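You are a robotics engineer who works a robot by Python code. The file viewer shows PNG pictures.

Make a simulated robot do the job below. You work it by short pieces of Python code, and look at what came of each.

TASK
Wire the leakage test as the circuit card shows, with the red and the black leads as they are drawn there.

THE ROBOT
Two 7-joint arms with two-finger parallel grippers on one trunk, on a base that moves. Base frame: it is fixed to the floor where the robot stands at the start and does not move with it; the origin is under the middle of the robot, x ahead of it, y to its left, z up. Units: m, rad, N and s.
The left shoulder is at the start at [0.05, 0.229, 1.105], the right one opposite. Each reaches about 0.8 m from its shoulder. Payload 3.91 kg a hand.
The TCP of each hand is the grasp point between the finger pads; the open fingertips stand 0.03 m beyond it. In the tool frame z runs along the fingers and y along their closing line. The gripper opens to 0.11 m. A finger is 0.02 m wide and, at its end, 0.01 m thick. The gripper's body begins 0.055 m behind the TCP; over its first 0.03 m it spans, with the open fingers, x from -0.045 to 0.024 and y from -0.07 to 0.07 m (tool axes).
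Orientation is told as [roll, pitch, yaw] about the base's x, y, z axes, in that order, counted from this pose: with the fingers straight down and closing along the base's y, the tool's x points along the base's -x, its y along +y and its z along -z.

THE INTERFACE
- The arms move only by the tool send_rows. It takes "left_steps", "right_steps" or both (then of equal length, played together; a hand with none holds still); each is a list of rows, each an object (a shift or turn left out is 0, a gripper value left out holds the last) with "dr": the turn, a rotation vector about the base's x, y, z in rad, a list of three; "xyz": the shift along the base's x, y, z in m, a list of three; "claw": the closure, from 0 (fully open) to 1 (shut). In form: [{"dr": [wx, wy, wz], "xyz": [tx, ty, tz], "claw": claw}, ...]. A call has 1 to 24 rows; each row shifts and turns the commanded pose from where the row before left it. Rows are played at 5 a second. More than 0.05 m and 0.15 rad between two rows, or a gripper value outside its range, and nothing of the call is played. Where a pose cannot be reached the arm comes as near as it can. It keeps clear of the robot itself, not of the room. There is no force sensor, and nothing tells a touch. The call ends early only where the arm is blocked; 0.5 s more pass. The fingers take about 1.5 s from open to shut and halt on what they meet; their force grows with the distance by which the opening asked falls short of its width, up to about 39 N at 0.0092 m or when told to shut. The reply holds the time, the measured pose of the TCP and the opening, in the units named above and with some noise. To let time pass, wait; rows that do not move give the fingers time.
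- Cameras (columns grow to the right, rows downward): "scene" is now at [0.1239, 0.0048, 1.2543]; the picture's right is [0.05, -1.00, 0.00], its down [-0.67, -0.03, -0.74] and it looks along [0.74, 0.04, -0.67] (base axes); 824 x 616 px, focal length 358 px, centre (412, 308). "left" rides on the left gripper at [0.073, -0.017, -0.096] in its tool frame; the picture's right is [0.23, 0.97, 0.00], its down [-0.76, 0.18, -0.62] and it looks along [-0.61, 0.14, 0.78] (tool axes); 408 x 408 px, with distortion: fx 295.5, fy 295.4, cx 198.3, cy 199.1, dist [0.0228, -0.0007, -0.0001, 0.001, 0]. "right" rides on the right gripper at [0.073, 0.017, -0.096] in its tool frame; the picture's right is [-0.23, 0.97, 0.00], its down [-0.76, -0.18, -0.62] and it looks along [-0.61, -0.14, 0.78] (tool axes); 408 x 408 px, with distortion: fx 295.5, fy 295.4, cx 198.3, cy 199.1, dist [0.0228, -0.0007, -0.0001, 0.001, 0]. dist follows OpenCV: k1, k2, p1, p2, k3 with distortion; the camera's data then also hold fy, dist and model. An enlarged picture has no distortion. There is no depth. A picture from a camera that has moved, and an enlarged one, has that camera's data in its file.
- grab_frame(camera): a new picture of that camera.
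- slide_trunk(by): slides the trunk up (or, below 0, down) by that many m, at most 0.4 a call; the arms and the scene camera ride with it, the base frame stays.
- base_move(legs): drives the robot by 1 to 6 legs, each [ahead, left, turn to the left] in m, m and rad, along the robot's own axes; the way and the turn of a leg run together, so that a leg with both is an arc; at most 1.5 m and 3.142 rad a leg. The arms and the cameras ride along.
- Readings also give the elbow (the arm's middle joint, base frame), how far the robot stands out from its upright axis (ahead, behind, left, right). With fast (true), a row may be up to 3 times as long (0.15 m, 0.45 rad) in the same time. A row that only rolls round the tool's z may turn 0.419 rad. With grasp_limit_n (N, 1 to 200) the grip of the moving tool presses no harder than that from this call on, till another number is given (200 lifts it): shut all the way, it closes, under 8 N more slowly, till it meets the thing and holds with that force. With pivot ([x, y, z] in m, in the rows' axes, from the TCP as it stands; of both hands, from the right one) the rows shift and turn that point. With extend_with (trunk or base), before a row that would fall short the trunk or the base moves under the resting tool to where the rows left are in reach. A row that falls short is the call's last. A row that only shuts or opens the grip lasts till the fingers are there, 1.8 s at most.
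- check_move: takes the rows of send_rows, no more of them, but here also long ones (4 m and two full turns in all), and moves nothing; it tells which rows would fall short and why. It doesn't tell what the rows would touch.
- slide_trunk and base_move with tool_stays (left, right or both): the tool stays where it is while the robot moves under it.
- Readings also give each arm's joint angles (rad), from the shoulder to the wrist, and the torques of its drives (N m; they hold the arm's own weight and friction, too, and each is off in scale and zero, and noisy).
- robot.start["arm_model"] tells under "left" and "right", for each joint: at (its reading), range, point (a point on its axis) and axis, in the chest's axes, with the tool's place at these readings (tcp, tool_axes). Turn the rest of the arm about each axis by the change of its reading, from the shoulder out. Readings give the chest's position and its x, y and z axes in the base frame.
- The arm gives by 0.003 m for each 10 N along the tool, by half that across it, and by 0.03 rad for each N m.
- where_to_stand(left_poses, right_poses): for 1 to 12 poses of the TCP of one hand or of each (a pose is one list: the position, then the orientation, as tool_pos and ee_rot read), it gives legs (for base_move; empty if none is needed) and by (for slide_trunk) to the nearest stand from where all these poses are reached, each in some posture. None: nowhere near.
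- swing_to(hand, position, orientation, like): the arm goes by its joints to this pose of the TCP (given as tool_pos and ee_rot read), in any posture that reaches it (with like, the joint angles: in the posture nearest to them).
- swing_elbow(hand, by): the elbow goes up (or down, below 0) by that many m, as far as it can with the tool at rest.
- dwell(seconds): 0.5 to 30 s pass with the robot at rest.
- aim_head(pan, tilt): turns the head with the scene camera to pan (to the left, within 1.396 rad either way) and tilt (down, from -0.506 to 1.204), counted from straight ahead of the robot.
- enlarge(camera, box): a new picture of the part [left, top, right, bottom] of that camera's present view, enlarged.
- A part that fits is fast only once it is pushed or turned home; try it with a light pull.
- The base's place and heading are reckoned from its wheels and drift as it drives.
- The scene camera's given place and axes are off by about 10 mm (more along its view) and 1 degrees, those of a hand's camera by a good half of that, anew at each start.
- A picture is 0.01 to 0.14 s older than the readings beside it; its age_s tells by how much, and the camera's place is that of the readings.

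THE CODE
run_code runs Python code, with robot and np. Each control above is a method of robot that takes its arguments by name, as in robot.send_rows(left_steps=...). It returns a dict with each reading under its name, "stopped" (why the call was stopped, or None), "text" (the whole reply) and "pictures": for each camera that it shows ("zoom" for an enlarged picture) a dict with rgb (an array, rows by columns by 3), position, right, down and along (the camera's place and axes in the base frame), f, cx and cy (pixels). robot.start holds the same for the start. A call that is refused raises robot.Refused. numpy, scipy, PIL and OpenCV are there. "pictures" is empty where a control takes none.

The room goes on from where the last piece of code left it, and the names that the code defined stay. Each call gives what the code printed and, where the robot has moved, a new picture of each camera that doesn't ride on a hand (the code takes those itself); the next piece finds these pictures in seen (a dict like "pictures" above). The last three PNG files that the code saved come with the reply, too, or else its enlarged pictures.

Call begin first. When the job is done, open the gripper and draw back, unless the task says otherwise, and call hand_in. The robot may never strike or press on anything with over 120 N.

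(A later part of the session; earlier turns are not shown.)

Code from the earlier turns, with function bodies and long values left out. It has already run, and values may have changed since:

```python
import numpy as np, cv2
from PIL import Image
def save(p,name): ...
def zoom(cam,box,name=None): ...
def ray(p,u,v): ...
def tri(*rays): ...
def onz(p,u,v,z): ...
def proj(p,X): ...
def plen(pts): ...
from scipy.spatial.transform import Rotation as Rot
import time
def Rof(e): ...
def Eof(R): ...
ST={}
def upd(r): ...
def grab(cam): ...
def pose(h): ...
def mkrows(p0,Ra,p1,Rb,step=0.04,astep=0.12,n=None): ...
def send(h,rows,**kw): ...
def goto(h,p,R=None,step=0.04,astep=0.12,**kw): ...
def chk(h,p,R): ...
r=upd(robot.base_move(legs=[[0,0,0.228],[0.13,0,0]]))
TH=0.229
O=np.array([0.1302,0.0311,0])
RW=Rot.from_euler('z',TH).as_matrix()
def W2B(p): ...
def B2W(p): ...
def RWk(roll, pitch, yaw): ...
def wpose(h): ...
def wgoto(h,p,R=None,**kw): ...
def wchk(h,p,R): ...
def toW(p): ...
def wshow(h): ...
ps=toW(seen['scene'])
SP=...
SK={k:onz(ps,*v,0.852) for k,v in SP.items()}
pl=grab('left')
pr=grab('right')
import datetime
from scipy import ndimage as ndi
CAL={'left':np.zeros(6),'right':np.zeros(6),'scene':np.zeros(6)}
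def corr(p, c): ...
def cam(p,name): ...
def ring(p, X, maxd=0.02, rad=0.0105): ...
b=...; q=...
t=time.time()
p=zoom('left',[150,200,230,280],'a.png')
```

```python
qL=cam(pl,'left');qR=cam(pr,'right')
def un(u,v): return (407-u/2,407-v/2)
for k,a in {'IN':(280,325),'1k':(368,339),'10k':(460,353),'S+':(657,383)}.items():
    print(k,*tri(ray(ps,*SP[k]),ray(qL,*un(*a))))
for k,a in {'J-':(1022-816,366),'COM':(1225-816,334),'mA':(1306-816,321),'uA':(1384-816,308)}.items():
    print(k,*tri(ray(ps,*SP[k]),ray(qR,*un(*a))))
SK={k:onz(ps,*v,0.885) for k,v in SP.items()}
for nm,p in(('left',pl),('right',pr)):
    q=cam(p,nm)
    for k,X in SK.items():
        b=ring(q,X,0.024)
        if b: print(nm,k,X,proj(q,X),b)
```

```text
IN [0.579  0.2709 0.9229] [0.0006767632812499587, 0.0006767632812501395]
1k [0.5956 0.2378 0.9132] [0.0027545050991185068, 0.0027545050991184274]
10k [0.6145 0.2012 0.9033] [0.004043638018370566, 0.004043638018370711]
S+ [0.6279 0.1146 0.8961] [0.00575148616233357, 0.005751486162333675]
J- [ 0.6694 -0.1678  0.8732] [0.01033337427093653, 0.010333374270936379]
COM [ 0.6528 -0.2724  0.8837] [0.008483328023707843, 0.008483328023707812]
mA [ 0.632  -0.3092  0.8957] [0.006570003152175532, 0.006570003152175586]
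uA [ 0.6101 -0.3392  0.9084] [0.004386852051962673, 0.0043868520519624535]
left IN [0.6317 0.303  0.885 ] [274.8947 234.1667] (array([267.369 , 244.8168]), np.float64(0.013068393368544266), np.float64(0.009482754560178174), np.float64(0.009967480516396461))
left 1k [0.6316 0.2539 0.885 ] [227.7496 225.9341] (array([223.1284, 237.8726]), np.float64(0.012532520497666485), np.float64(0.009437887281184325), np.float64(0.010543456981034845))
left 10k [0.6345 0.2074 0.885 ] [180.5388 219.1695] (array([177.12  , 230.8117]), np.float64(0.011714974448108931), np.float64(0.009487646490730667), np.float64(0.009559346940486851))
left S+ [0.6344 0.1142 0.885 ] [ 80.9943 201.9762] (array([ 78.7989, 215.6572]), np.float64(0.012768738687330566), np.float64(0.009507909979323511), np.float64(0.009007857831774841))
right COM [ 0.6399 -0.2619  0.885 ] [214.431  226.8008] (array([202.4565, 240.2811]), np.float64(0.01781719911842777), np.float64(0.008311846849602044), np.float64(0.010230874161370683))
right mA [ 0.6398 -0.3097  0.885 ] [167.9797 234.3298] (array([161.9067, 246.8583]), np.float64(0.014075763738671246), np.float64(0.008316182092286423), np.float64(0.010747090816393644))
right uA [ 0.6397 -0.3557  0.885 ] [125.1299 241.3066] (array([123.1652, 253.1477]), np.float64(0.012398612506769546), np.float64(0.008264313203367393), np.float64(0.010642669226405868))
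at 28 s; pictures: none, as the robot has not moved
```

```python
VIEWS=[]
def settle(t=0.5): return upd(robot.dwell(seconds=t))
def both(pL,RL,pR,RR,step=0.04,astep=0.12):
    a=pose('left');b=pose('right')
    n=max(len(mkrows(*a,W2B(pL),RW@RL,step,astep)),len(mkrows(*b,W2B(pR),RW@RR,step,astep)))
    L=mkrows(*a,W2B(pL),RW@RL,n=n);Rr=mkrows(*b,W2B(pR),RW@RR,n=n)
    for i in range(0,n,24):
        r=upd(robot.send_rows(left_steps=L[i:i+24],right_steps=Rr[i:i+24]))
        msg=[l for l in r['text'].split('\n') if 'reach' in l or 'block' in l or 'short' in l]
        if r['stopped'] or msg: print('!!',r['stopped'],msg); break
    return r
poses=[(0.48,0.20,0.95,0,-20,0),(0.52,0.20,0.93,0,-25,0),(0.50,0.28,0.94,0,-25,-25),(0.50,0.14,0.94,0,-20,25),
(0.50,0.20,0.95,20,-20,0),(0.50,0.20,0.95,-20,-20,0),(0.52,0.2,1.0,0,-5,0),(0.42,0.2,0.95,0,-30,0),(0.52,0.13,0.94,0,-25,-30),
(0.52,0.25,0.96,15,-15,-45),(0.52,0.16,0.96,-15,-15,40),(0.54,0.24,0.92,0,-20,0),(0.54,0.14,0.92,0,-20,0)]
for x,y,z,a,b,c in poses:
    both([x,y,z],RWk(a,b,c),[x,-y-0.04,z],RWk(-a,b,-c)); settle()
    for h in('left','right'): VIEWS.append((h,toW(grab(h)),wpose(h)))
def sheet(ims,n=5,name='a.png'):
    ims=list(ims)
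    while len(ims)%n: ims.append(np.zeros_like(ims[0]))
    Image.fromarray(np.vstack([np.hstack(ims[i:i+n]) for i in range(0,len(ims),n)])).save(name)
sheet([v[1]['rgb'][::-1,::-1] for v in VIEWS if v[0]=='left'],5,'a.png')
sheet([v[1]['rgb'][::-1,::-1] for v in VIEWS if v[0]=='right'],5,'b.png')
```

```text
!! None ['right hand out of reach, approached as far as the arm can: row 4 (row 4: joint 7 at its end (1 is at the shoulder); short by 0.016 m and 0.052 rad)']
at 54 s; pictures: scene
```

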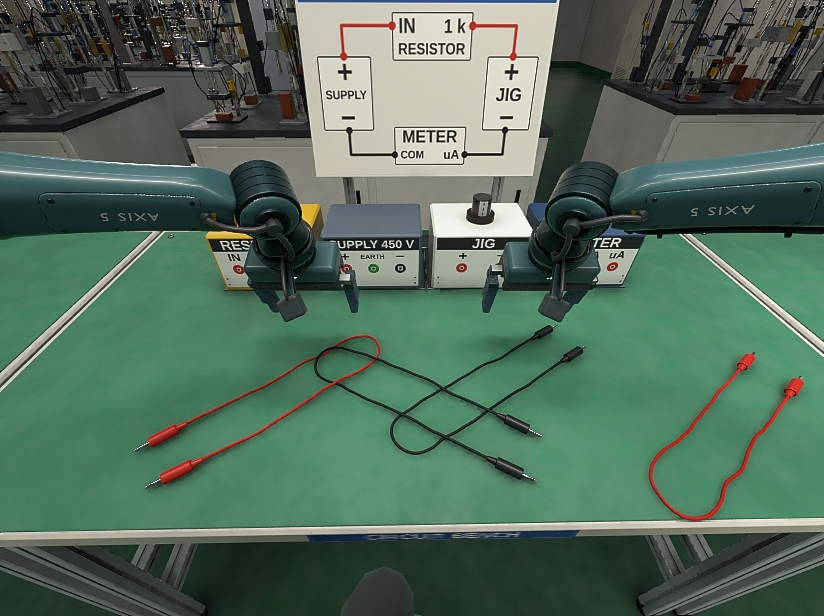

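```python
from scipy.optimize import least_squares
def detect(views,maxd):
    obs=[]
    for i,(h,p,_) in enumerate(views):
        q=corr(p,CAL[h])
        for k,X in SK.items():
            b=ring(q,X,maxd)
            if b: obs.append((i,k,b[0],b[2]))
    return obs
def BA(views,obs,cams=('left','right'),loss='soft_l1'):
    keys=sorted({o[1] for o in obs}); nc=len(cams)
    x0=np.concatenate([CAL[c] for c in cams]+[SK[k] for k in keys])
    def f(x):
        C=dict(CAL); C.update({c:x[6*i:6*i+6] for i,c in enumerate(cams)})
        Q={i:corr(views[i][1],C[views[i][0]]) for i in {o[0] for o in obs}}
        P={k:x[6*nc+3*j:6*nc+3*j+3] for j,k in enumerate(keys)}
        r=[proj(Q[i],P[k])-uv for i,k,uv,_ in obs]
        pri=np.concatenate([x[:6*nc]/0.05,(x[6*nc:]-x0[6*nc:])/0.3])
        return np.concatenate([np.concatenate(r),pri])
    s=least_squares(f,x0,loss=loss,f_scale=0.5,x_scale=0.01)
    for i,c in enumerate(cams): CAL[c]=s.x[6*i:6*i+6]
    for j,k in enumerate(keys): SK[k]=s.x[6*nc+3*j:6*nc+3*j+3]
    return s.fun[:2*len(obs)].reshape(-1,2)
for k in SK: SK[k]=onz(ps,*SP[k],0.868)+[0,0,0.01]
obs=detect(VIEWS,0.022); print(len(obs))
res=BA(VIEWS,obs); print(np.median(np.abs(res)),np.abs(res).max())
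print(CAL)
for k in SK: print(k,SK[k],sum(o[1]==k for o in obs))
sheet([cv2.resize(v[1]['rgb'][::-1,::-1],(272,272)) for v in VIEWS if v[0]=='left'],5,'a.png')
```

```text
93
0.36459159364457605 10.197842060561157
{'left': array([-0.01  ,  0.0033, -0.0017,  0.0009, -0.    ,  0.0187]), 'right': array([ 0.0062, -0.0047, -0.0089, -0.0004,  0.0033, -0.0054]), 'scene': array([0., 0., 0., 0., 0., 0.])}
IN [0.6787 0.3144 0.875 ] 10
1k [0.6803 0.2644 0.875 ] 12
10k [0.6811 0.2143 0.8753] 12
S+ [0.6821 0.1146 0.8761] 9
E [0.6832 0.0642 0.8765] 7
S- [0.6601 0.0394 0.8874] 3
J+ [ 0.6864 -0.1014  0.8767] 3
J- [ 0.688  -0.1714  0.8774] 10
COM [ 0.6915 -0.2865  0.877 ] 12
mA [ 0.6928 -0.3367  0.8768] 8
uA [ 0.6957 -0.3879  0.8763] 7
at 54 s; pictures: a.png
```

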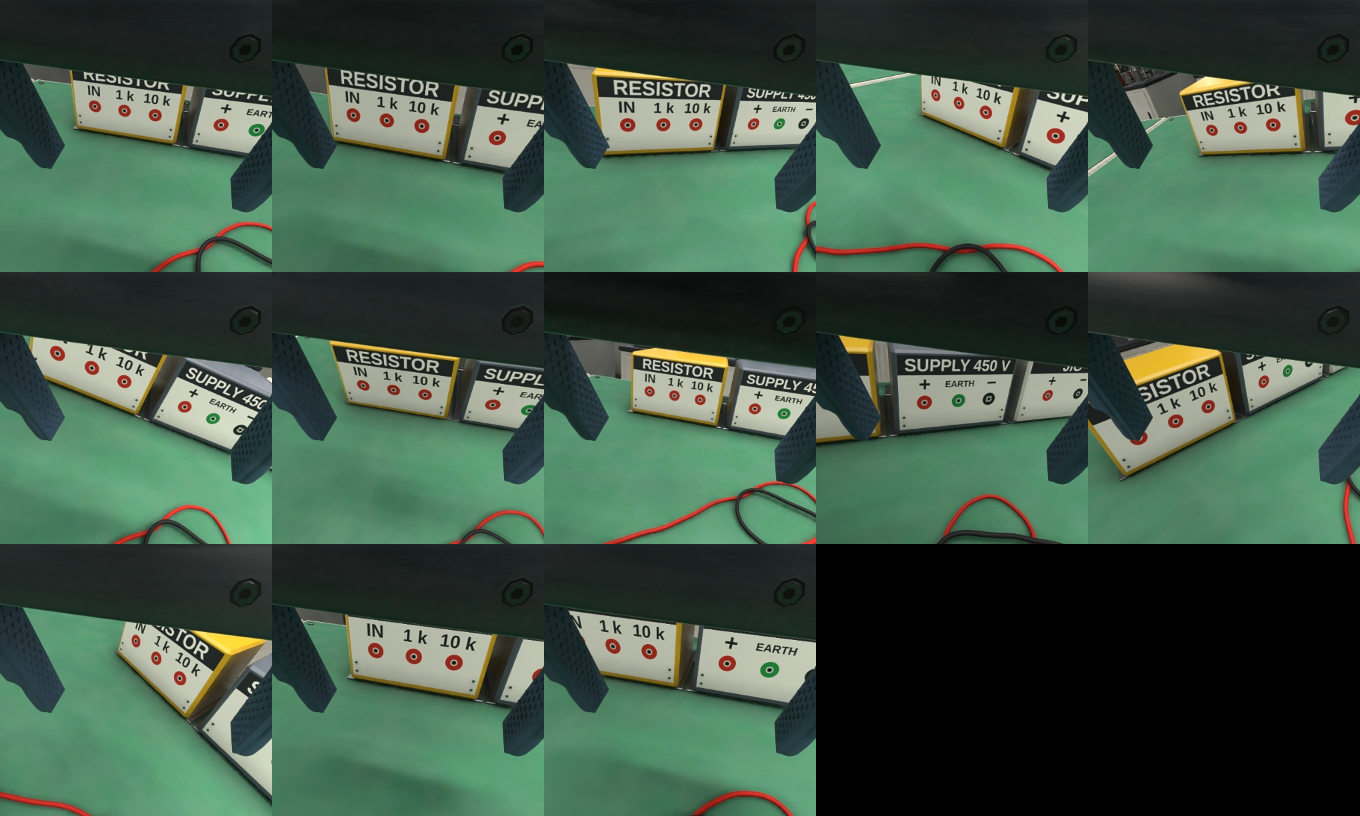

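```python
SK['S-']=2*SK['E']-SK['S+']
obs=detect(VIEWS,0.008); print(len(obs))
res=BA(VIEWS,obs); print(np.median(np.abs(res)),np.abs(res).max())
print(CAL)
for k in SK: print(k,SK[k],sum(o[1]==k for o in obs))
for i in range(len(VIEWS)):
    m=[j for j,o in enumerate(obs) if o[0]==i]
    if m: print(i,VIEWS[i][0],len(m),res[m].mean(0).round(2),res[m].std(0).round(2),np.mean([obs[j][3] for j in m]).round(4))
```

```text
98
0.35579073080074863 1.7590234662864361
{'left': array([-0.0092,  0.0068, -0.0013, -0.0002,  0.0003,  0.0194]), 'right': array([ 0.0049, -0.0044, -0.0088, -0.0006,  0.0028, -0.0055]), 'scene': array([0., 0., 0., 0., 0., 0.])}
IN [0.6786 0.3141 0.8751] 10
1k [0.6803 0.2642 0.8751] 12
10k [0.6812 0.2141 0.8753] 12
S+ [0.6834 0.114  0.8755] 10
E [0.684  0.0641 0.8762] 8
S- [0.6852 0.0142 0.8761] 3
J+ [ 0.687  -0.1013  0.8765] 5
J- [ 0.6887 -0.1713  0.8768] 11
COM [ 0.6916 -0.2866  0.8768] 12
mA [ 0.6929 -0.3369  0.8766] 8
uA [ 0.6957 -0.388   0.8761] 7
0 left 5 [ 1.05 -0.27] [0.35 0.14] 0.0103
1 right 4 [0.09 0.12] [0.03 0.18] 0.0101
2 left 4 [-1.01  0.1 ] [0.09 0.05] 0.0103
3 right 4 [-0.55  0.92] [0.13 0.13] 0.01
4 left 6 [-0.3   0.17] [0.12 0.18] 0.0102
5 right 4 [-0.09  0.39] [0.22 0.09] 0.0101
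6 left 4 [0.47 0.01] [0.14 0.23] 0.0103
7 right 2 [-0.4  -1.32] [0.25 0.04] 0.0099
8 left 3 [ 0.77 -0.31] [0.16 0.14] 0.0103
9 right 3 [ 0.48 -0.61] [0.1  0.07] 0.0102
10 left 5 [0.67 0.29] [0.29 0.16] 0.0102
11 right 3 [-0.2  -0.79] [0.21 0.28] 0.0101
12 left 4 [-1.67  0.52] [0.08 0.1 ] 0.0103
13 right 4 [ 0.41 -0.55] [0.09 0.2 ] 0.01
14 left 5 [-0.8   0.16] [0.34 0.1 ] 0.0102
15 right 4 [-0.21  1.16] [0.28 0.25] 0.0102
16 left 5 [0.1  0.26] [0.3  0.26] 0.0102
17 right 4 [-0.01 -0.5 ] [0.04 0.3 ] 0.0101
18 left 4 [ 0.13 -0.49] [0.17 0.19] 0.0102
19 right 3 [ 0.08 -0.27] [0.25 0.22] 0.0101
20 left 3 [-0.69 -0.8 ] [0.22 0.06] 0.0103
21 right 2 [ 0.1  -0.18] [0.   0.09] 0.0098
22 left 3 [ 0.08 -0.03] [0.08 0.02] 0.0103
23 right 3 [-0.16  0.11] [0.26 0.12] 0.01
24 left 4 [ 0.16 -0.31] [0.19 0.2 ] 0.0103
25 right 3 [0.37 1.25] [0.19 0.14] 0.01
at 54 s; pictures: none, as the robot has not moved
```

```python
ps=toW(seen['scene']) if False else ps
for n,a in dict(r1=(163,435),r2=(175,471),b1=(517,424),b2=(510,467),b3=(545,331),b4=(574,353),r3=(747,360),r4=(795,385)).items(): print(n,onz(ps,*a,0.815))
wgoto('left',[0.45,0.28,1.02],RWk(0,-15,0))
def zoomat(h,X,half=0.05,p=None):
    # enlarge around work point X
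    if p is None: p=grab(h)
    q=cam(p,h); uv=proj(q,X); z=(np.array(X)-q['position'])@q['along']; H,Wd=p['rgb'].shape[:2]
    s=max(half*q['f']/z,Wd/12); s=min(s,H/2); sx=s*Wd/H if h=='scene' else s
    sx=min(sx,Wd/2)
    cx=np.clip(uv[0],sx,Wd-sx); cy=np.clip(uv[1],s,H-s)
    return toW(zoom(h,[int(cx-sx),int(cy-s),int(cx+sx),int(cy+s)]))
PV=[]
for pos,e in [([0.49,-0.235,0.93],(0,-5,-42)),([0.52,-0.26,0.92],(0,0,-110)),([0.50,-0.24,0.92],(0,-5,20))]:
    wgoto('right',pos,RWk(*e)); settle()
    p=grab('right'); z=zoomat('right',[0.50,-0.24,0.825],0.06,p); PV.append((toW(p),z))
sheet([v[0]['rgb'] for v in PV]+[v[1]['rgb'] for v in PV],3)
```

```text
r1 [0.3583 0.3262 0.815 ]
r2 [0.3114 0.2875 0.815 ]
b1 [ 0.3735 -0.1429  0.815 ]
b2 [ 0.3156 -0.1216  0.815 ]
b3 [ 0.5479 -0.2291  0.815 ]
b4 [ 0.4986 -0.2621  0.815 ]
r3 [ 0.4838 -0.5302  0.815 ]
r4 [ 0.4362 -0.5682  0.815 ]
at 66 s; pictures: scene, a.png
```

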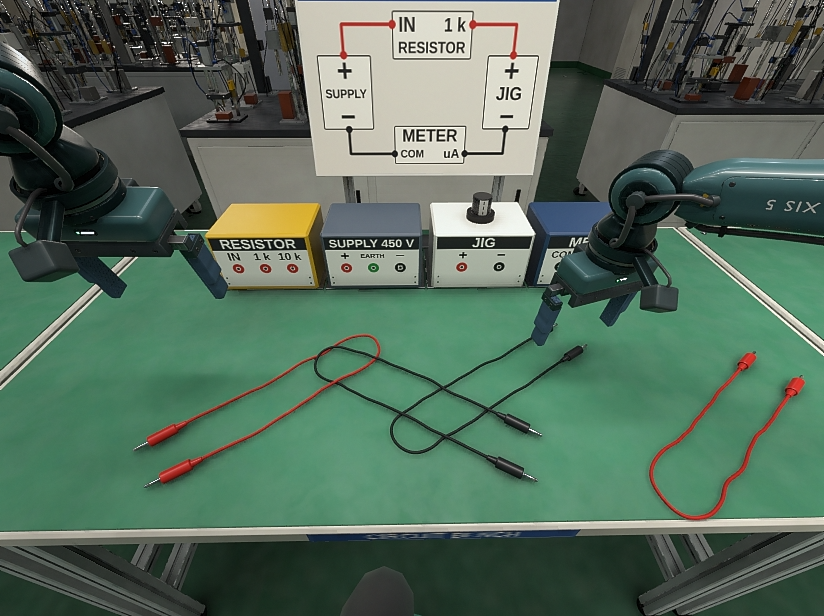

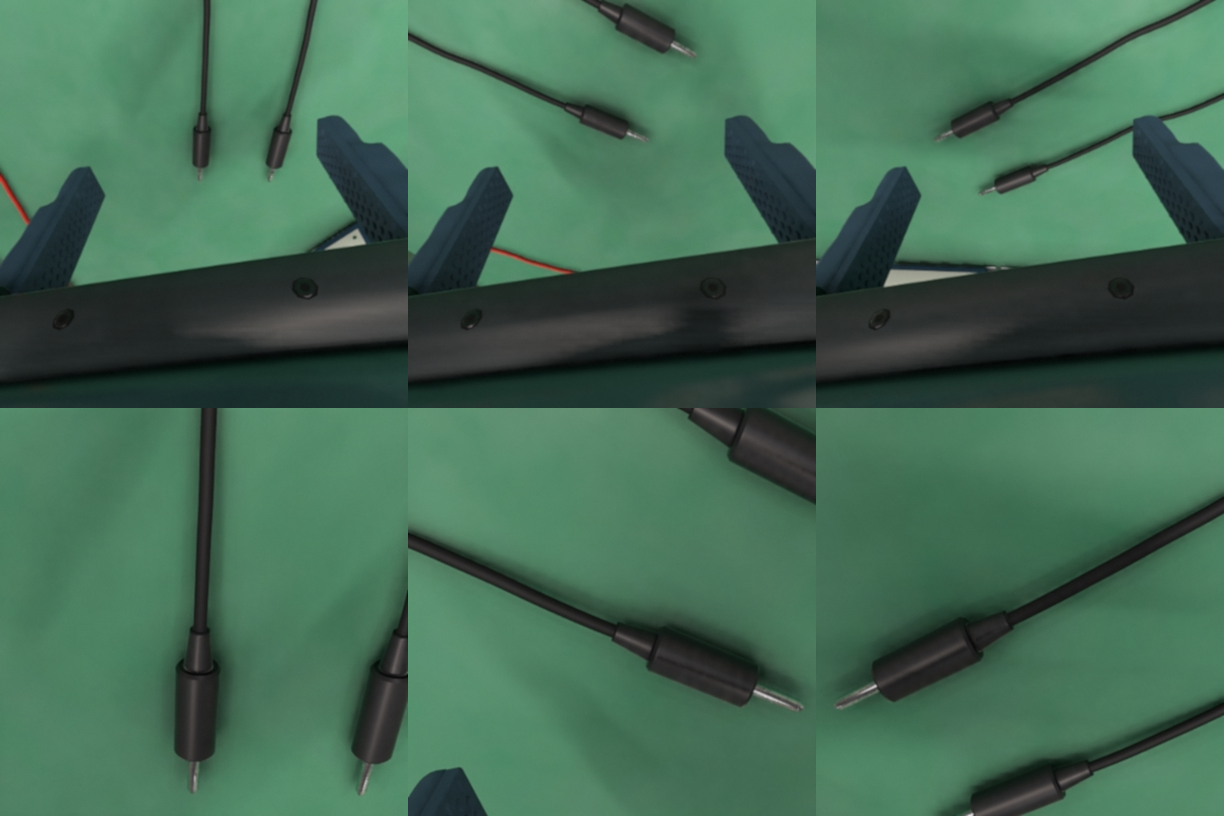

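```python
Q=[corr(v[1],CAL['right']) for v in PV]
tip=tri(ray(Q[0],193,795-408),ray(Q[1],804-408,709-408),ray(Q[2],836-816,707-408));print(tip)
bo=tri(ray(Q[0],201,632-408),ray(Q[1],616-408,630-408),ray(Q[2],1009-816,619-408));print(bo)
fr=tri(ray(Q[1],752-408,688-408),ray(Q[2],881-816,684-408));print(fr)
re=tri(ray(Q[0],198,668-408),ray(Q[1],654-408,646-408),ray(Q[2],974-816,636-408));print(re)
d=tip[0]-bo[0];L=np.linalg.norm(d);print(L,np.degrees(np.arctan2(d[1],d[0])),(tip[0]-fr[0])@d/L,(tip[0]-re[0])@d/L)
c=(fr[0]+re[0])/2; z=(c-Q[0]['position'])@Q[0]['along']; print('dia',42*z/Q[0]['f'],'pin',10*z/Q[0]['f'],'cable',13*z/Q[0]['f'])
```

```text
(array([ 0.534 , -0.2937,  0.8328]), [0.00019605389969245675, 0.00011823552597116257, 8.859614273072548e-05])
(array([ 0.5001, -0.2432,  0.8317]), [0.00046107402196142444, 0.00023645285465741548, 0.00036559276352379197])
(array([ 0.5241, -0.2795,  0.8329]), [0.00032815136251466683, 0.00032815136251460595])
(array([ 0.5064, -0.2529,  0.8318]), [0.00033021466989203204, 0.00010052754100839777, 0.0002746742476626414])
0.060859414274760715 -56.17780487011686 0.017361790671371908 0.049264004789046176
dia 0.013262941852753703 pin 0.0031578432982746906 cable 0.004105196287757098
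at 66 s; pictures: none, as the robot has not moved
```

```python
wgoto('right',[0.45,-0.25,0.98],RWk(0,-10,-20))
wgoto('left',[0.40,0.30,1.02],RWk(0,0,120))
wgoto('left',[0.33,0.33,1.02],RWk(0,0,230))
print(wchk('left',[0.24,0.33,1.0],RWk(0,-15,260)))
r=wgoto('left',[0.26,0.33,1.0],RWk(0,-15,255));settle()
p=grab('left');q=cam(p,'left');im=p['rgb'].copy();im=cv2.resize(im,(816,816))
def line(im,q,A,B,col,k=2):
    P=np.array([proj(q,np.array(A)+(np.array(B)-np.array(A))*s) for s in np.linspace(0,1,20)])
    cv2.polylines(im,[((P+.5)*k).astype(np.int32)],False,col,1)
for x,col in((0.10,(255,0,0)),(0.15,(255,255,0)),(0.20,(0,255,255))):
    line(im,q,[x,0,0.6],[x,0,0.95],col); line(im,q,[x,-0.2,0.825],[x,0.2,0.825],col);line(im,q,[x,-0.2,0.74],[x,0.2,0.74],col)
Image.fromarray(im[::-1,::-1]).save('a.png');wshow('left');print(q['position'])
```

```text
every row is in reach
left [0.2599 0.3283 0.9987] [   0.06  -14.67 -105.25] 0.1101
[0.2688 0.409  1.0621]
at 77 s; pictures: scene, a.png
```

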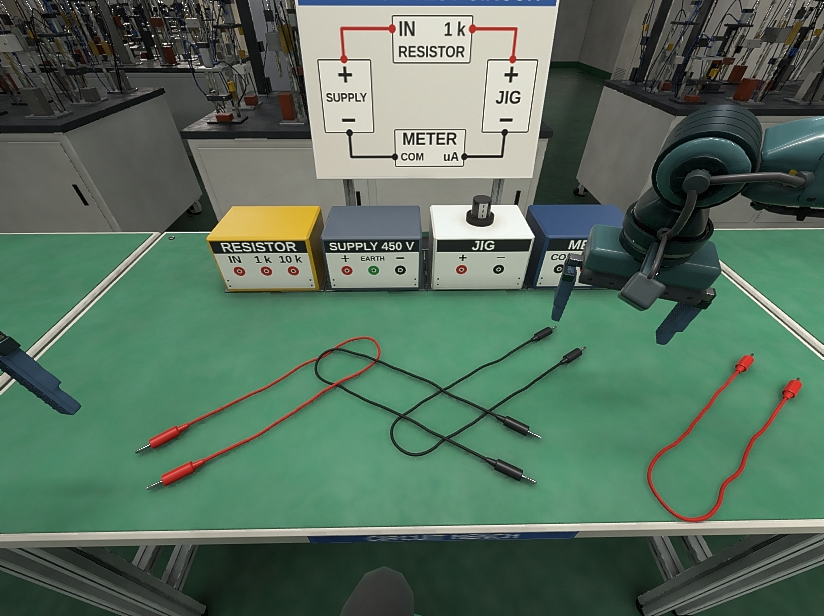

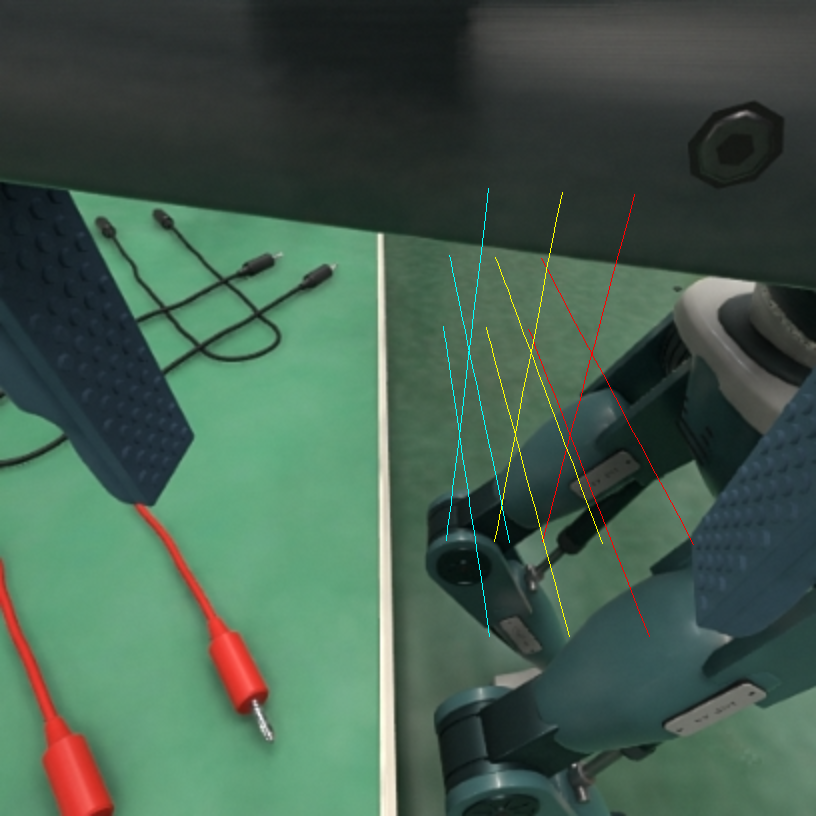

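```python
SK0=dict(SK)
wgoto('left',[0.40,0.25,1.02],RWk(0,-15,280))
r=upd(robot.base_move(legs=[[0.07,-0.04,0.022]]));print(ST['robot x, y, heading'])
IDEAL={'IN':.315,'1k':.265,'10k':.215,'S+':.115,'E':.065,'S-':.015,'J+':-.1,'J-':-.17,'COM':-.285,'mA':-.335,'uA':-.385}
SKI={k:np.array([0.685,v,0.876]) for k,v in IDEAL.items()}
def set_frame(dth,dO):
    # new work frame: old_coords = Rz(dth)@new + dO
    global TH,O,RW
    O=O+RW@np.array(dO); TH+=dth; RW=Rot.from_euler('z',TH).as_matrix()
def fit_old(x): return np.concatenate([Rot.from_euler('z',x[0]).apply(SKI[k])+x[1:]-SK0[k] for k in SKI])
s=least_squares(fit_old,np.zeros(4));print(s.x,(s.fun.reshape(-1,3)*1000).round(1))
def reframe(p,dth,dO):
    Rz=Rot.from_euler('z',dth).as_matrix();q=dict(p);q['position']=Rz.T@(p['position']-dO)
    for k in('right','down','along'):q[k]=Rz.T@p[k]
    return q
VIEWS0=[(h,reframe(p,s.x[0],s.x[1:]),None) for h,p,_ in VIEWS]
set_frame(s.x[0],s.x[1:]);SK=dict(SKI)
VIEWS=[]
for pL,eL,pR,eR in [([0.50,0.20,0.96],(0,-20,300),[0.52,-0.30,0.96],(0,-15,0)),([0.54,0.10,0.95],(0,-25,300),[0.56,-0.33,0.93],(0,-10,0)),([0.56,0.05,0.95],(0,-25,295),[0.56,-0.25,0.93],(0,-10,0)),([0.54,0.16,0.95],(0,-25,305),[0.56,-0.14,0.93],(0,-10,0))]:
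    both(pL,RWk(*eL),pR,RWk(*eR));settle()
    for h in('left','right'): VIEWS.append((h,toW(grab(h)),wpose(h)))
print(ST['left_joint angles'],ST['right_joint angles'])
sheet([cv2.resize(v[1]['rgb'][::-1,::-1],(340,340)) for v in VIEWS[0::2]+VIEWS[1::2]],4,'a.png')
```

```text
[0.2055, 0.0089, 0.246]
[ 0.0221  0.0008 -0.0165  0.    ] [[ 0.1 -0.5  0.9]
 [-0.5 -0.5  0.9]
 [-0.3 -0.5  0.7]
 [-0.3 -0.4  0.5]
 [ 0.3 -0.4 -0.1]
 [ 0.1 -0.6 -0.1]
 [ 0.8 -0.  -0.5]
 [ 0.7  0.  -0.8]
 [ 0.4  0.4 -0.8]
 [ 0.2  0.6 -0.6]
 [-1.5  1.8 -0.1]]
[2.279, 0.808, -2.443, 1.955, -1.152, 0.695, 2.995] [1.906, 0.52, -1.977, 1.738, -1.478, 1.227, -1.965]
at 87 s; pictures: scene, a.png
```

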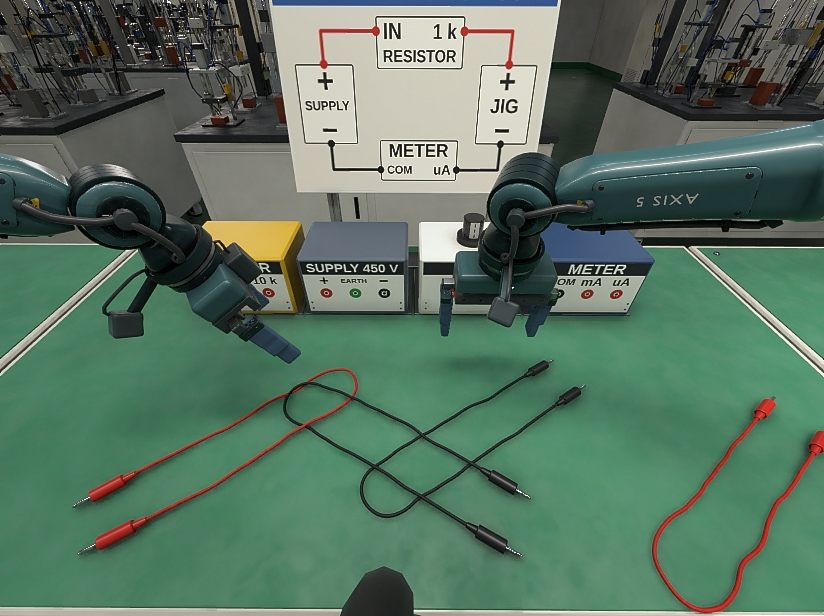

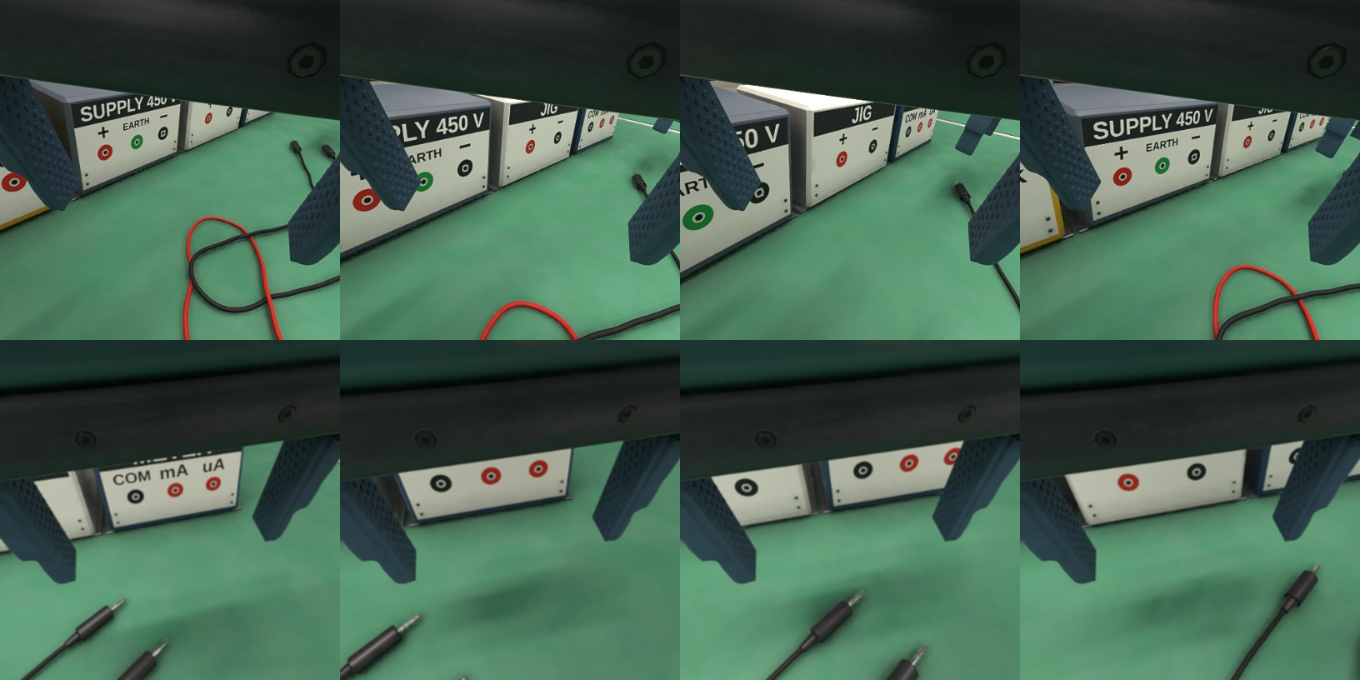

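```python
def xf(p,x):  # x=(yaw,dx,dy,dz): old = Rz@new+d ; rotation about socket row centre
    return reframe(p,x[0],x[1:4])
obs0=detect(VIEWS0,0.008);obs1=detect(VIEWS,0.015);print(len(obs0),len(obs1))
def f(x):
    C={'left':x[:6],'right':x[6:12]};out=[]
    for V,ob,xx in((VIEWS0,obs0,x[12:16]),(VIEWS,obs1,x[16:20])):
        Q=[corr(xf(v[1],xx),C[v[0]]) for v in V]
        out+=[proj(Q[i],SKI[k])-uv for i,k,uv,_ in ob]
    return np.concatenate(out+[x[:12]/0.02])
s=least_squares(f,np.concatenate([CAL['left'],CAL['right'],np.zeros(8)]),x_scale=0.01,loss='soft_l1',f_scale=0.7)
print(s.x[:12].reshape(2,6),s.x[12:].reshape(2,4))
res=s.fun[:-12].reshape(-1,2);print(res.std(0))
res=res[len(obs0):]
for i in range(len(VIEWS)):
    m=[j for j,o in enumerate(obs1) if o[0]==i]
    if m: print(i,VIEWS[i][0],len(m),res[m].mean(0).round(2),res[m].std(0).round(2))
```

```text
98 30
[[-0.0072  0.0117  0.0013 -0.002   0.0014  0.0196]
 [ 0.0069 -0.005  -0.0057  0.      0.0028 -0.0039]] [[-0.0012 -0.0001  0.0009 -0.0001]
 [ 0.0012 -0.0012  0.0004  0.0001]]
[0.6768 0.5443]
0 left 4 [ 0.49 -0.05] [0.07 0.02]
1 right 3 [-0.3  -0.81] [0.05 0.07]
2 left 5 [0.6  0.12] [0.08 0.24]
3 right 3 [-0.13  0.85] [0.05 0.12]
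4 left 4 [-0.51  0.12] [0.18 0.17]
5 right 3 [ 0.13 -0.45] [0.27 0.1 ]
6 left 6 [-0.31 -0.12] [0.18 0.08]
7 right 2 [1.48 0.27] [0.18 0.07]
at 87 s; pictures: none, as the robot has not moved
```

```python
CAL['left']=s.x[:6].copy();CAL['right']=s.x[6:12].copy();set_frame(s.x[16],s.x[17:20])
def claw(h,w,**kw):
    c=float(np.clip(1-w/0.11,0,1)); return send(h,[{"claw":c}],**kw)
both([0.52,0.08,0.93],RWk(0,-25,275),[0.54,-0.14,0.92],RWk(0,0,0))
claw('right',0.014);settle();wshow('right');wshow('left')
def draw_fingers(p,h,k=2,w=None):
    P,R=wpose(h);w=ST[h+'_width'] if w is None else w
    im=cv2.resize(p['rgb'],None,fx=k,fy=k,interpolation=cv2.INTER_CUBIC)
    for sy in(-1,1):
        c=[P+R@[x,sy*w/2,z] for x,z in((-.01,0),(-.01,.03),(.01,.03),(.01,0),(-.01,0))]
        for a,b in zip(c[:-1],c[1:]): line(im,p,a,b,(255,255,0),k)
    return im
P,R=wpose('right')
zl=corr(zoomat('left',P+R@[0,0,0.015],0.035),CAL['left']);zr=corr(zoomat('right',P+R@[0,0,0.015],0.035),CAL['right'])
sheet([draw_fingers(zl,'right')[::-1,::-1],draw_fingers(zr,'right')[::-1,::-1]],2)
```

```text
right [ 0.5403 -0.1401  0.9215] [-0.23 -0.4   0.16] 0.0143
left [0.5215 0.0805 0.9296] [  0.23 -24.69 -84.99] 0.1101
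at 91 s; pictures: scene, a.png
```

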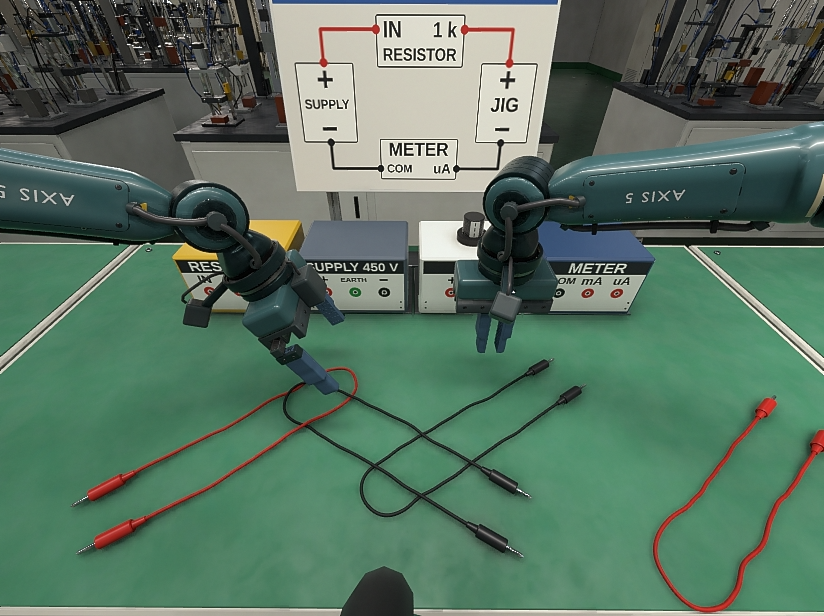

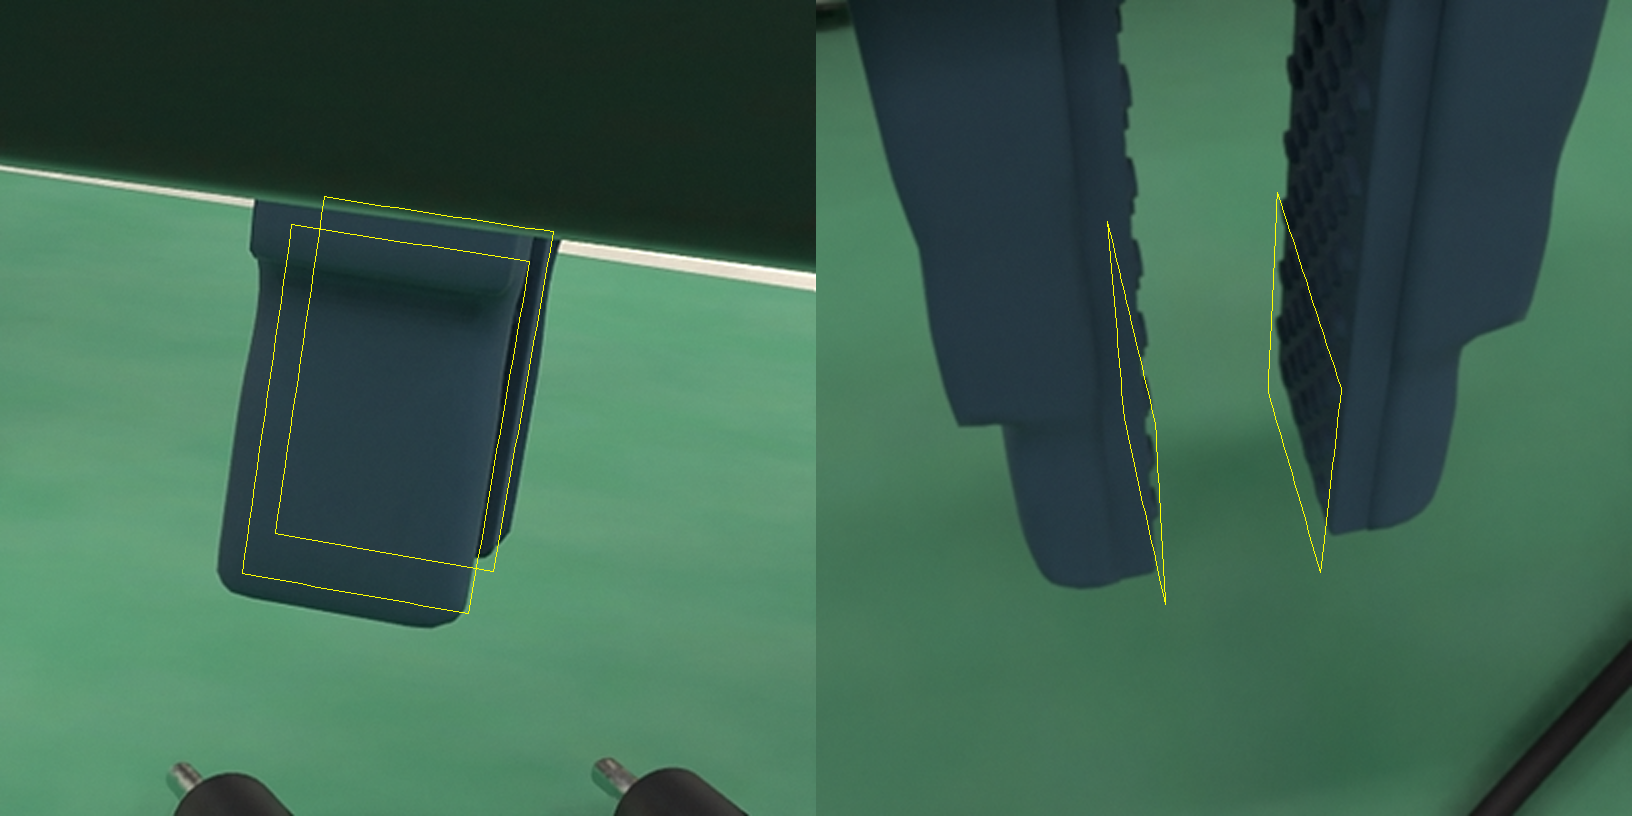

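```python
def wrow(d=(0,0,0),w=(0,0,0),**k): return dict(xyz=(RW@np.array(d,float)).tolist(),dr=(RW@np.array(w,float)).tolist(),**k)
wshow('right')
for d in [(0,0,0),(0,0,0),(0,0,.0005),(0,0,.0005),(0,0,.0005),(0,0,-.0005),(0,0,-.0005),(0,0,-.0005),(0,.0005,0),(0,.0005,0),(0,.0005,0),(0,-.0005,0),(0,-.0005,0),(0,-.0005,0)]:
    send('right',[wrow(d)]);print(d,end=' ');wshow('right')
settle(2);wshow('right')
```

```text
right [ 0.5403 -0.1401  0.9215] [-0.23 -0.4   0.16] 0.0143
(0, 0, 0) right [ 0.5403 -0.1401  0.9215] [-0.23 -0.4   0.16] 0.0143
(0, 0, 0) right [ 0.5403 -0.1401  0.9215] [-0.23 -0.4   0.16] 0.0143
(0, 0, 0.0005) right [ 0.5402 -0.1401  0.9215] [-0.23 -0.4   0.16] 0.0143
(0, 0, 0.0005) right [ 0.5397 -0.1412  0.9227] [-0.23 -0.4   0.16] 0.0143
(0, 0, 0.0005) right [ 0.5397 -0.1413  0.9228] [-0.23 -0.4   0.16] 0.0143
(0, 0, -0.0005) right [ 0.5405 -0.1395  0.9198] [-0.23 -0.4   0.16] 0.0143
(0, 0, -0.0005) right [ 0.5406 -0.1395  0.9198] [-0.23 -0.4   0.16] 0.0143
(0, 0, -0.0005) right [ 0.5405 -0.1395  0.9198] [-0.23 -0.4   0.16] 0.0143
(0, 0.0005, 0) right [ 0.5405 -0.1395  0.9198] [-0.23 -0.4   0.16] 0.0143
(0, 0.0005, 0) right [ 0.5405 -0.1395  0.9198] [-0.23 -0.4   0.16] 0.0143
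(0, 0.0005, 0) right [ 0.5403 -0.1378  0.9193] [-0.23 -0.4   0.16] 0.0143
(0, -0.0005, 0) right [ 0.5404 -0.1383  0.9206] [-0.23 -0.4   0.16] 0.0143
(0, -0.0005, 0) right [ 0.5413 -0.1382  0.9217] [-0.23 -0.4   0.16] 0.0143
(0, -0.0005, 0) right [ 0.5413 -0.1382  0.9217] [-0.23 -0.4   0.16] 0.0143
right [ 0.5414 -0.1383  0.9218] [-0.23 -0.4   0.16] 0.0143
at 98 s; pictures: scene
```

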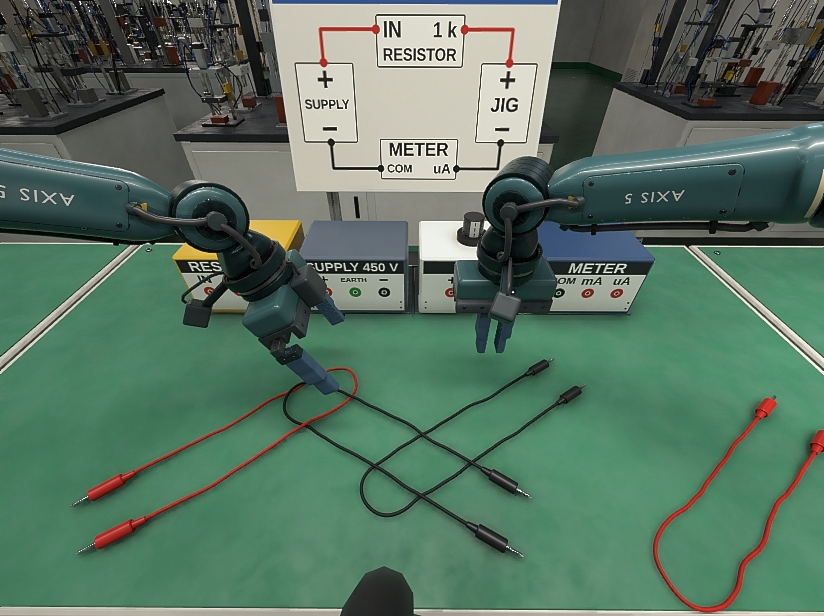

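```python
from scipy.optimize import minimize
# plug model: s along axis, 0 at barrel front, positive toward the tip
PM=dict(pin=0.0175,rp=0.0018,L=0.032,R=0.0068,boot=0.012,rb0=0.0048,rb1=0.0034)
def projN(p,X):
    q=X-p['position'];z=q@p['along'];x=q@p['right']/z;y=q@p['down']/z
    if 'dist' in p:
        k1,k2,p1,p2,k3=p['dist']; r2=x*x+y*y; s=1+k1*r2+k2*r2*r2
        x,y=x*s+2*p1*x*y+p2*(r2+2*x*x), y*s+p1*(r2+2*y*y)+2*p2*x*y
    return np.stack([p['cx']+p['f']*x,p['cy']+p.get('fy',p['f'])*y],-1)
ANG=np.linspace(0,2*np.pi,32,endpoint=False)
def axis(yaw,el=0): return np.array([np.cos(yaw)*np.cos(el),np.sin(yaw)*np.cos(el),np.sin(el)])
def hulls(p,F,a,M=None):
    M=M or PM
    e1=np.cross(a,[0,0,1.]);e1/=np.linalg.norm(e1);e2=np.cross(a,e1);C=np.outer(np.cos(ANG),e1)+np.outer(np.sin(ANG),e2)
    parts=[[(0,M['rp']),(M['pin']-.002,M['rp']),(M['pin'],.0007)],[(0,M['R']-.0007),(-.0007,M['R']),(-M['L']+.0007,M['R']),(-M['L'],M['R']-.0007)],[(-M['L'],M['rb0']),(-M['L']-M['boot'],M['rb1'])],[(-M['L']-M['boot'],.002),(-M['L']-M['boot']-.006,.002)]]
    return [cv2.convexHull(projN(p,np.vstack([F+a*s+C*r for s,r in pt])).astype(np.float32))[:,0] for pt in parts]
def rmask(p,F,a,M=None,k=2):
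    H,Wd=p['rgb'].shape[:2];m=np.zeros((H*k,Wd*k),np.uint8)
    for h in hulls(p,F,a,M): cv2.fillConvexPoly(m,np.round(((h+.5)*k-.5)*16).astype(np.int32),255,cv2.LINE_8,4)
    return cv2.resize(m,(Wd,H),interpolation=cv2.INTER_AREA).astype(np.float32)/255
def notgreen(p):
    I=p['rgb'].astype(np.float32);g=I[...,1]-np.maximum(I[...,0],I[...,2])
    return np.clip((0.22-g/(I[...,1]+10))/0.12,0,1)
def draw_plug(p,F,a,k=2,im=None,col=(255,255,0)):
    if im is None: im=cv2.resize(p['rgb'],None,fx=k,fy=k,interpolation=cv2.INTER_CUBIC)
    for h in hulls(p,F,a): cv2.polylines(im,[np.round(((h+.5)*k-.5)*16).astype(np.int32)],True,col,1,cv2.LINE_AA,4)
    return im
ZP=0.8323
def fit_table(ps_,F0,yaw0,freez=False,span=0.012):
    N=[notgreen(p) for p in ps_]
    def un(x): return np.array([F0[0]+x[0]*1e-3,F0[1]+x[1]*1e-3,F0[2]+(x[3]*1e-3 if freez else 0)]),axis(yaw0+x[2]*0.03)
    def cost(x,N=N):
        F,a=un(x);return sum(float((rmask(p,F,a)*(1-2*n)).sum()) for p,n in zip(ps_,N))
    x=np.zeros(4 if freez else 3)
    for sig,st in((12,span*1e3/2),(3,2),(0.7,0.7)):
        Nb=[cv2.GaussianBlur(n,(0,0),sig) for n in N]
        sim=np.vstack([x,x+np.eye(len(x))*st])
        x=minimize(cost,x,args=(Nb,),method='Nelder-Mead',options=dict(initial_simplex=sim,xatol=0.05,fatol=1,maxfev=200)).x
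    F,a=un(x);return F,yaw0+x[2]*0.03
def grasp_pose(F,yaw,pitch=-10,back=0.019,depth=0.0257,up=0):
    R=RWk(0,pitch,np.degrees(yaw));G=F-axis(yaw)*back
    return G-R[:,2]*depth+[0,0,up],R
def look_plug(h,F,yaw,half=0.04):
    z=corr(zoomat(h,F-axis(yaw)*0.013,half),CAL[h]);F2,y2=fit_table([z],F,yaw);return F2,y2,z
Rz=Rot.from_euler('z',-0.0221).as_matrix()
F=Rz@(fr[0]-[0.0008,-0.0165,0]);F[2]=ZP;yaw=np.radians(-57.4);print(F)
claw('right',0.05)
wgoto('right',*grasp_pose(F,yaw,up=0.06));settle()
F,yaw,z=look_plug('right',F,yaw);print(F,np.degrees(yaw))
sheet([draw_plug(z,F,axis(yaw))],1)
```

```text
[ 0.5173 -0.2745  0.8323]
[ 0.5176 -0.2748  0.8323] -58.03885548464136
at 102 s; pictures: scene, a.png
```

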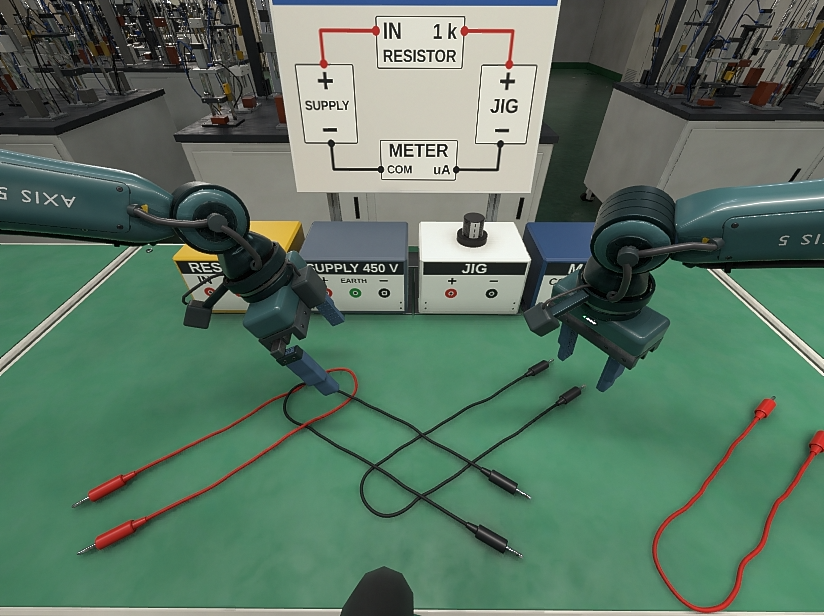

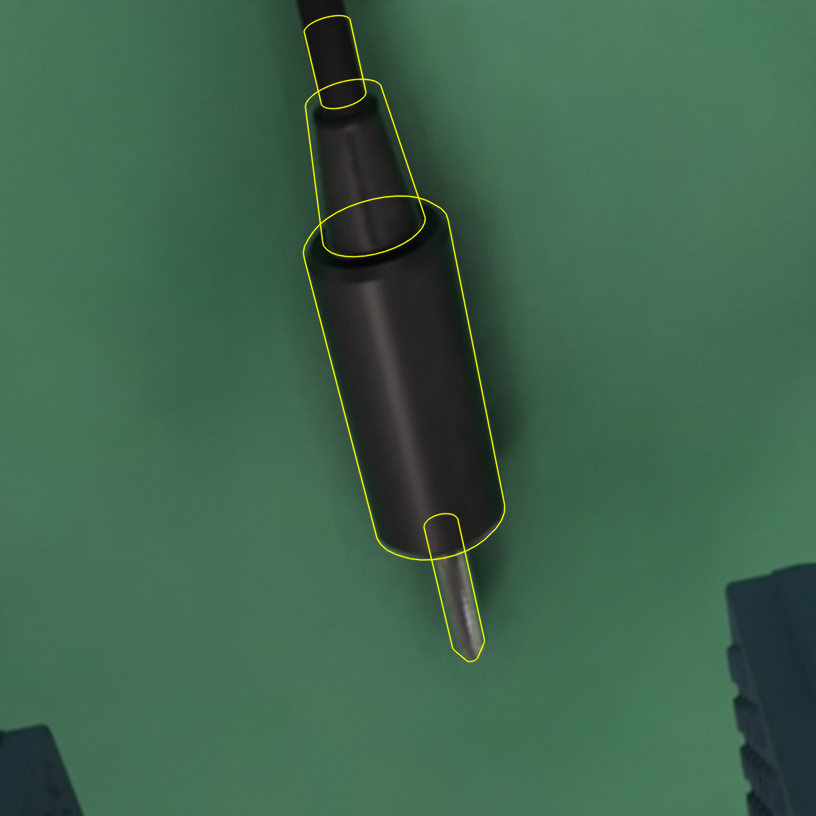

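```python
PM.update(L=0.031,rb0=0.0042,rb1=0.0028)
wgoto('right',*grasp_pose(F,yaw,up=0.015),step=0.02);settle()
F,yaw,z=look_plug('right',F,yaw);print(F,np.degrees(yaw))
claw('right',0.035)
wgoto('right',*grasp_pose(F,yaw,up=0.0005),step=0.005);settle()
print(grasp_pose(F,yaw)[0]);wshow('right')
F2,yaw2,z=look_plug('right',F,yaw);print(F2,np.degrees(yaw2))
zl=corr(zoomat('left',F,0.04),CAL['left'])
sheet([draw_plug(z,F,axis(yaw))[::-1,::-1],draw_plug(zl,F,axis(yaw))[::-1,::-1]],2)
```

```text
[ 0.5174 -0.2725  0.8323] -58.06580478080191
[ 0.505  -0.2526  0.8576]
right [ 0.5032 -0.2543  0.8573] [  0.06 -10.2  -57.89] 0.0355
[ 0.5171 -0.273   0.8323] -58.06933557525146
at 105 s; pictures: scene, a.png
```

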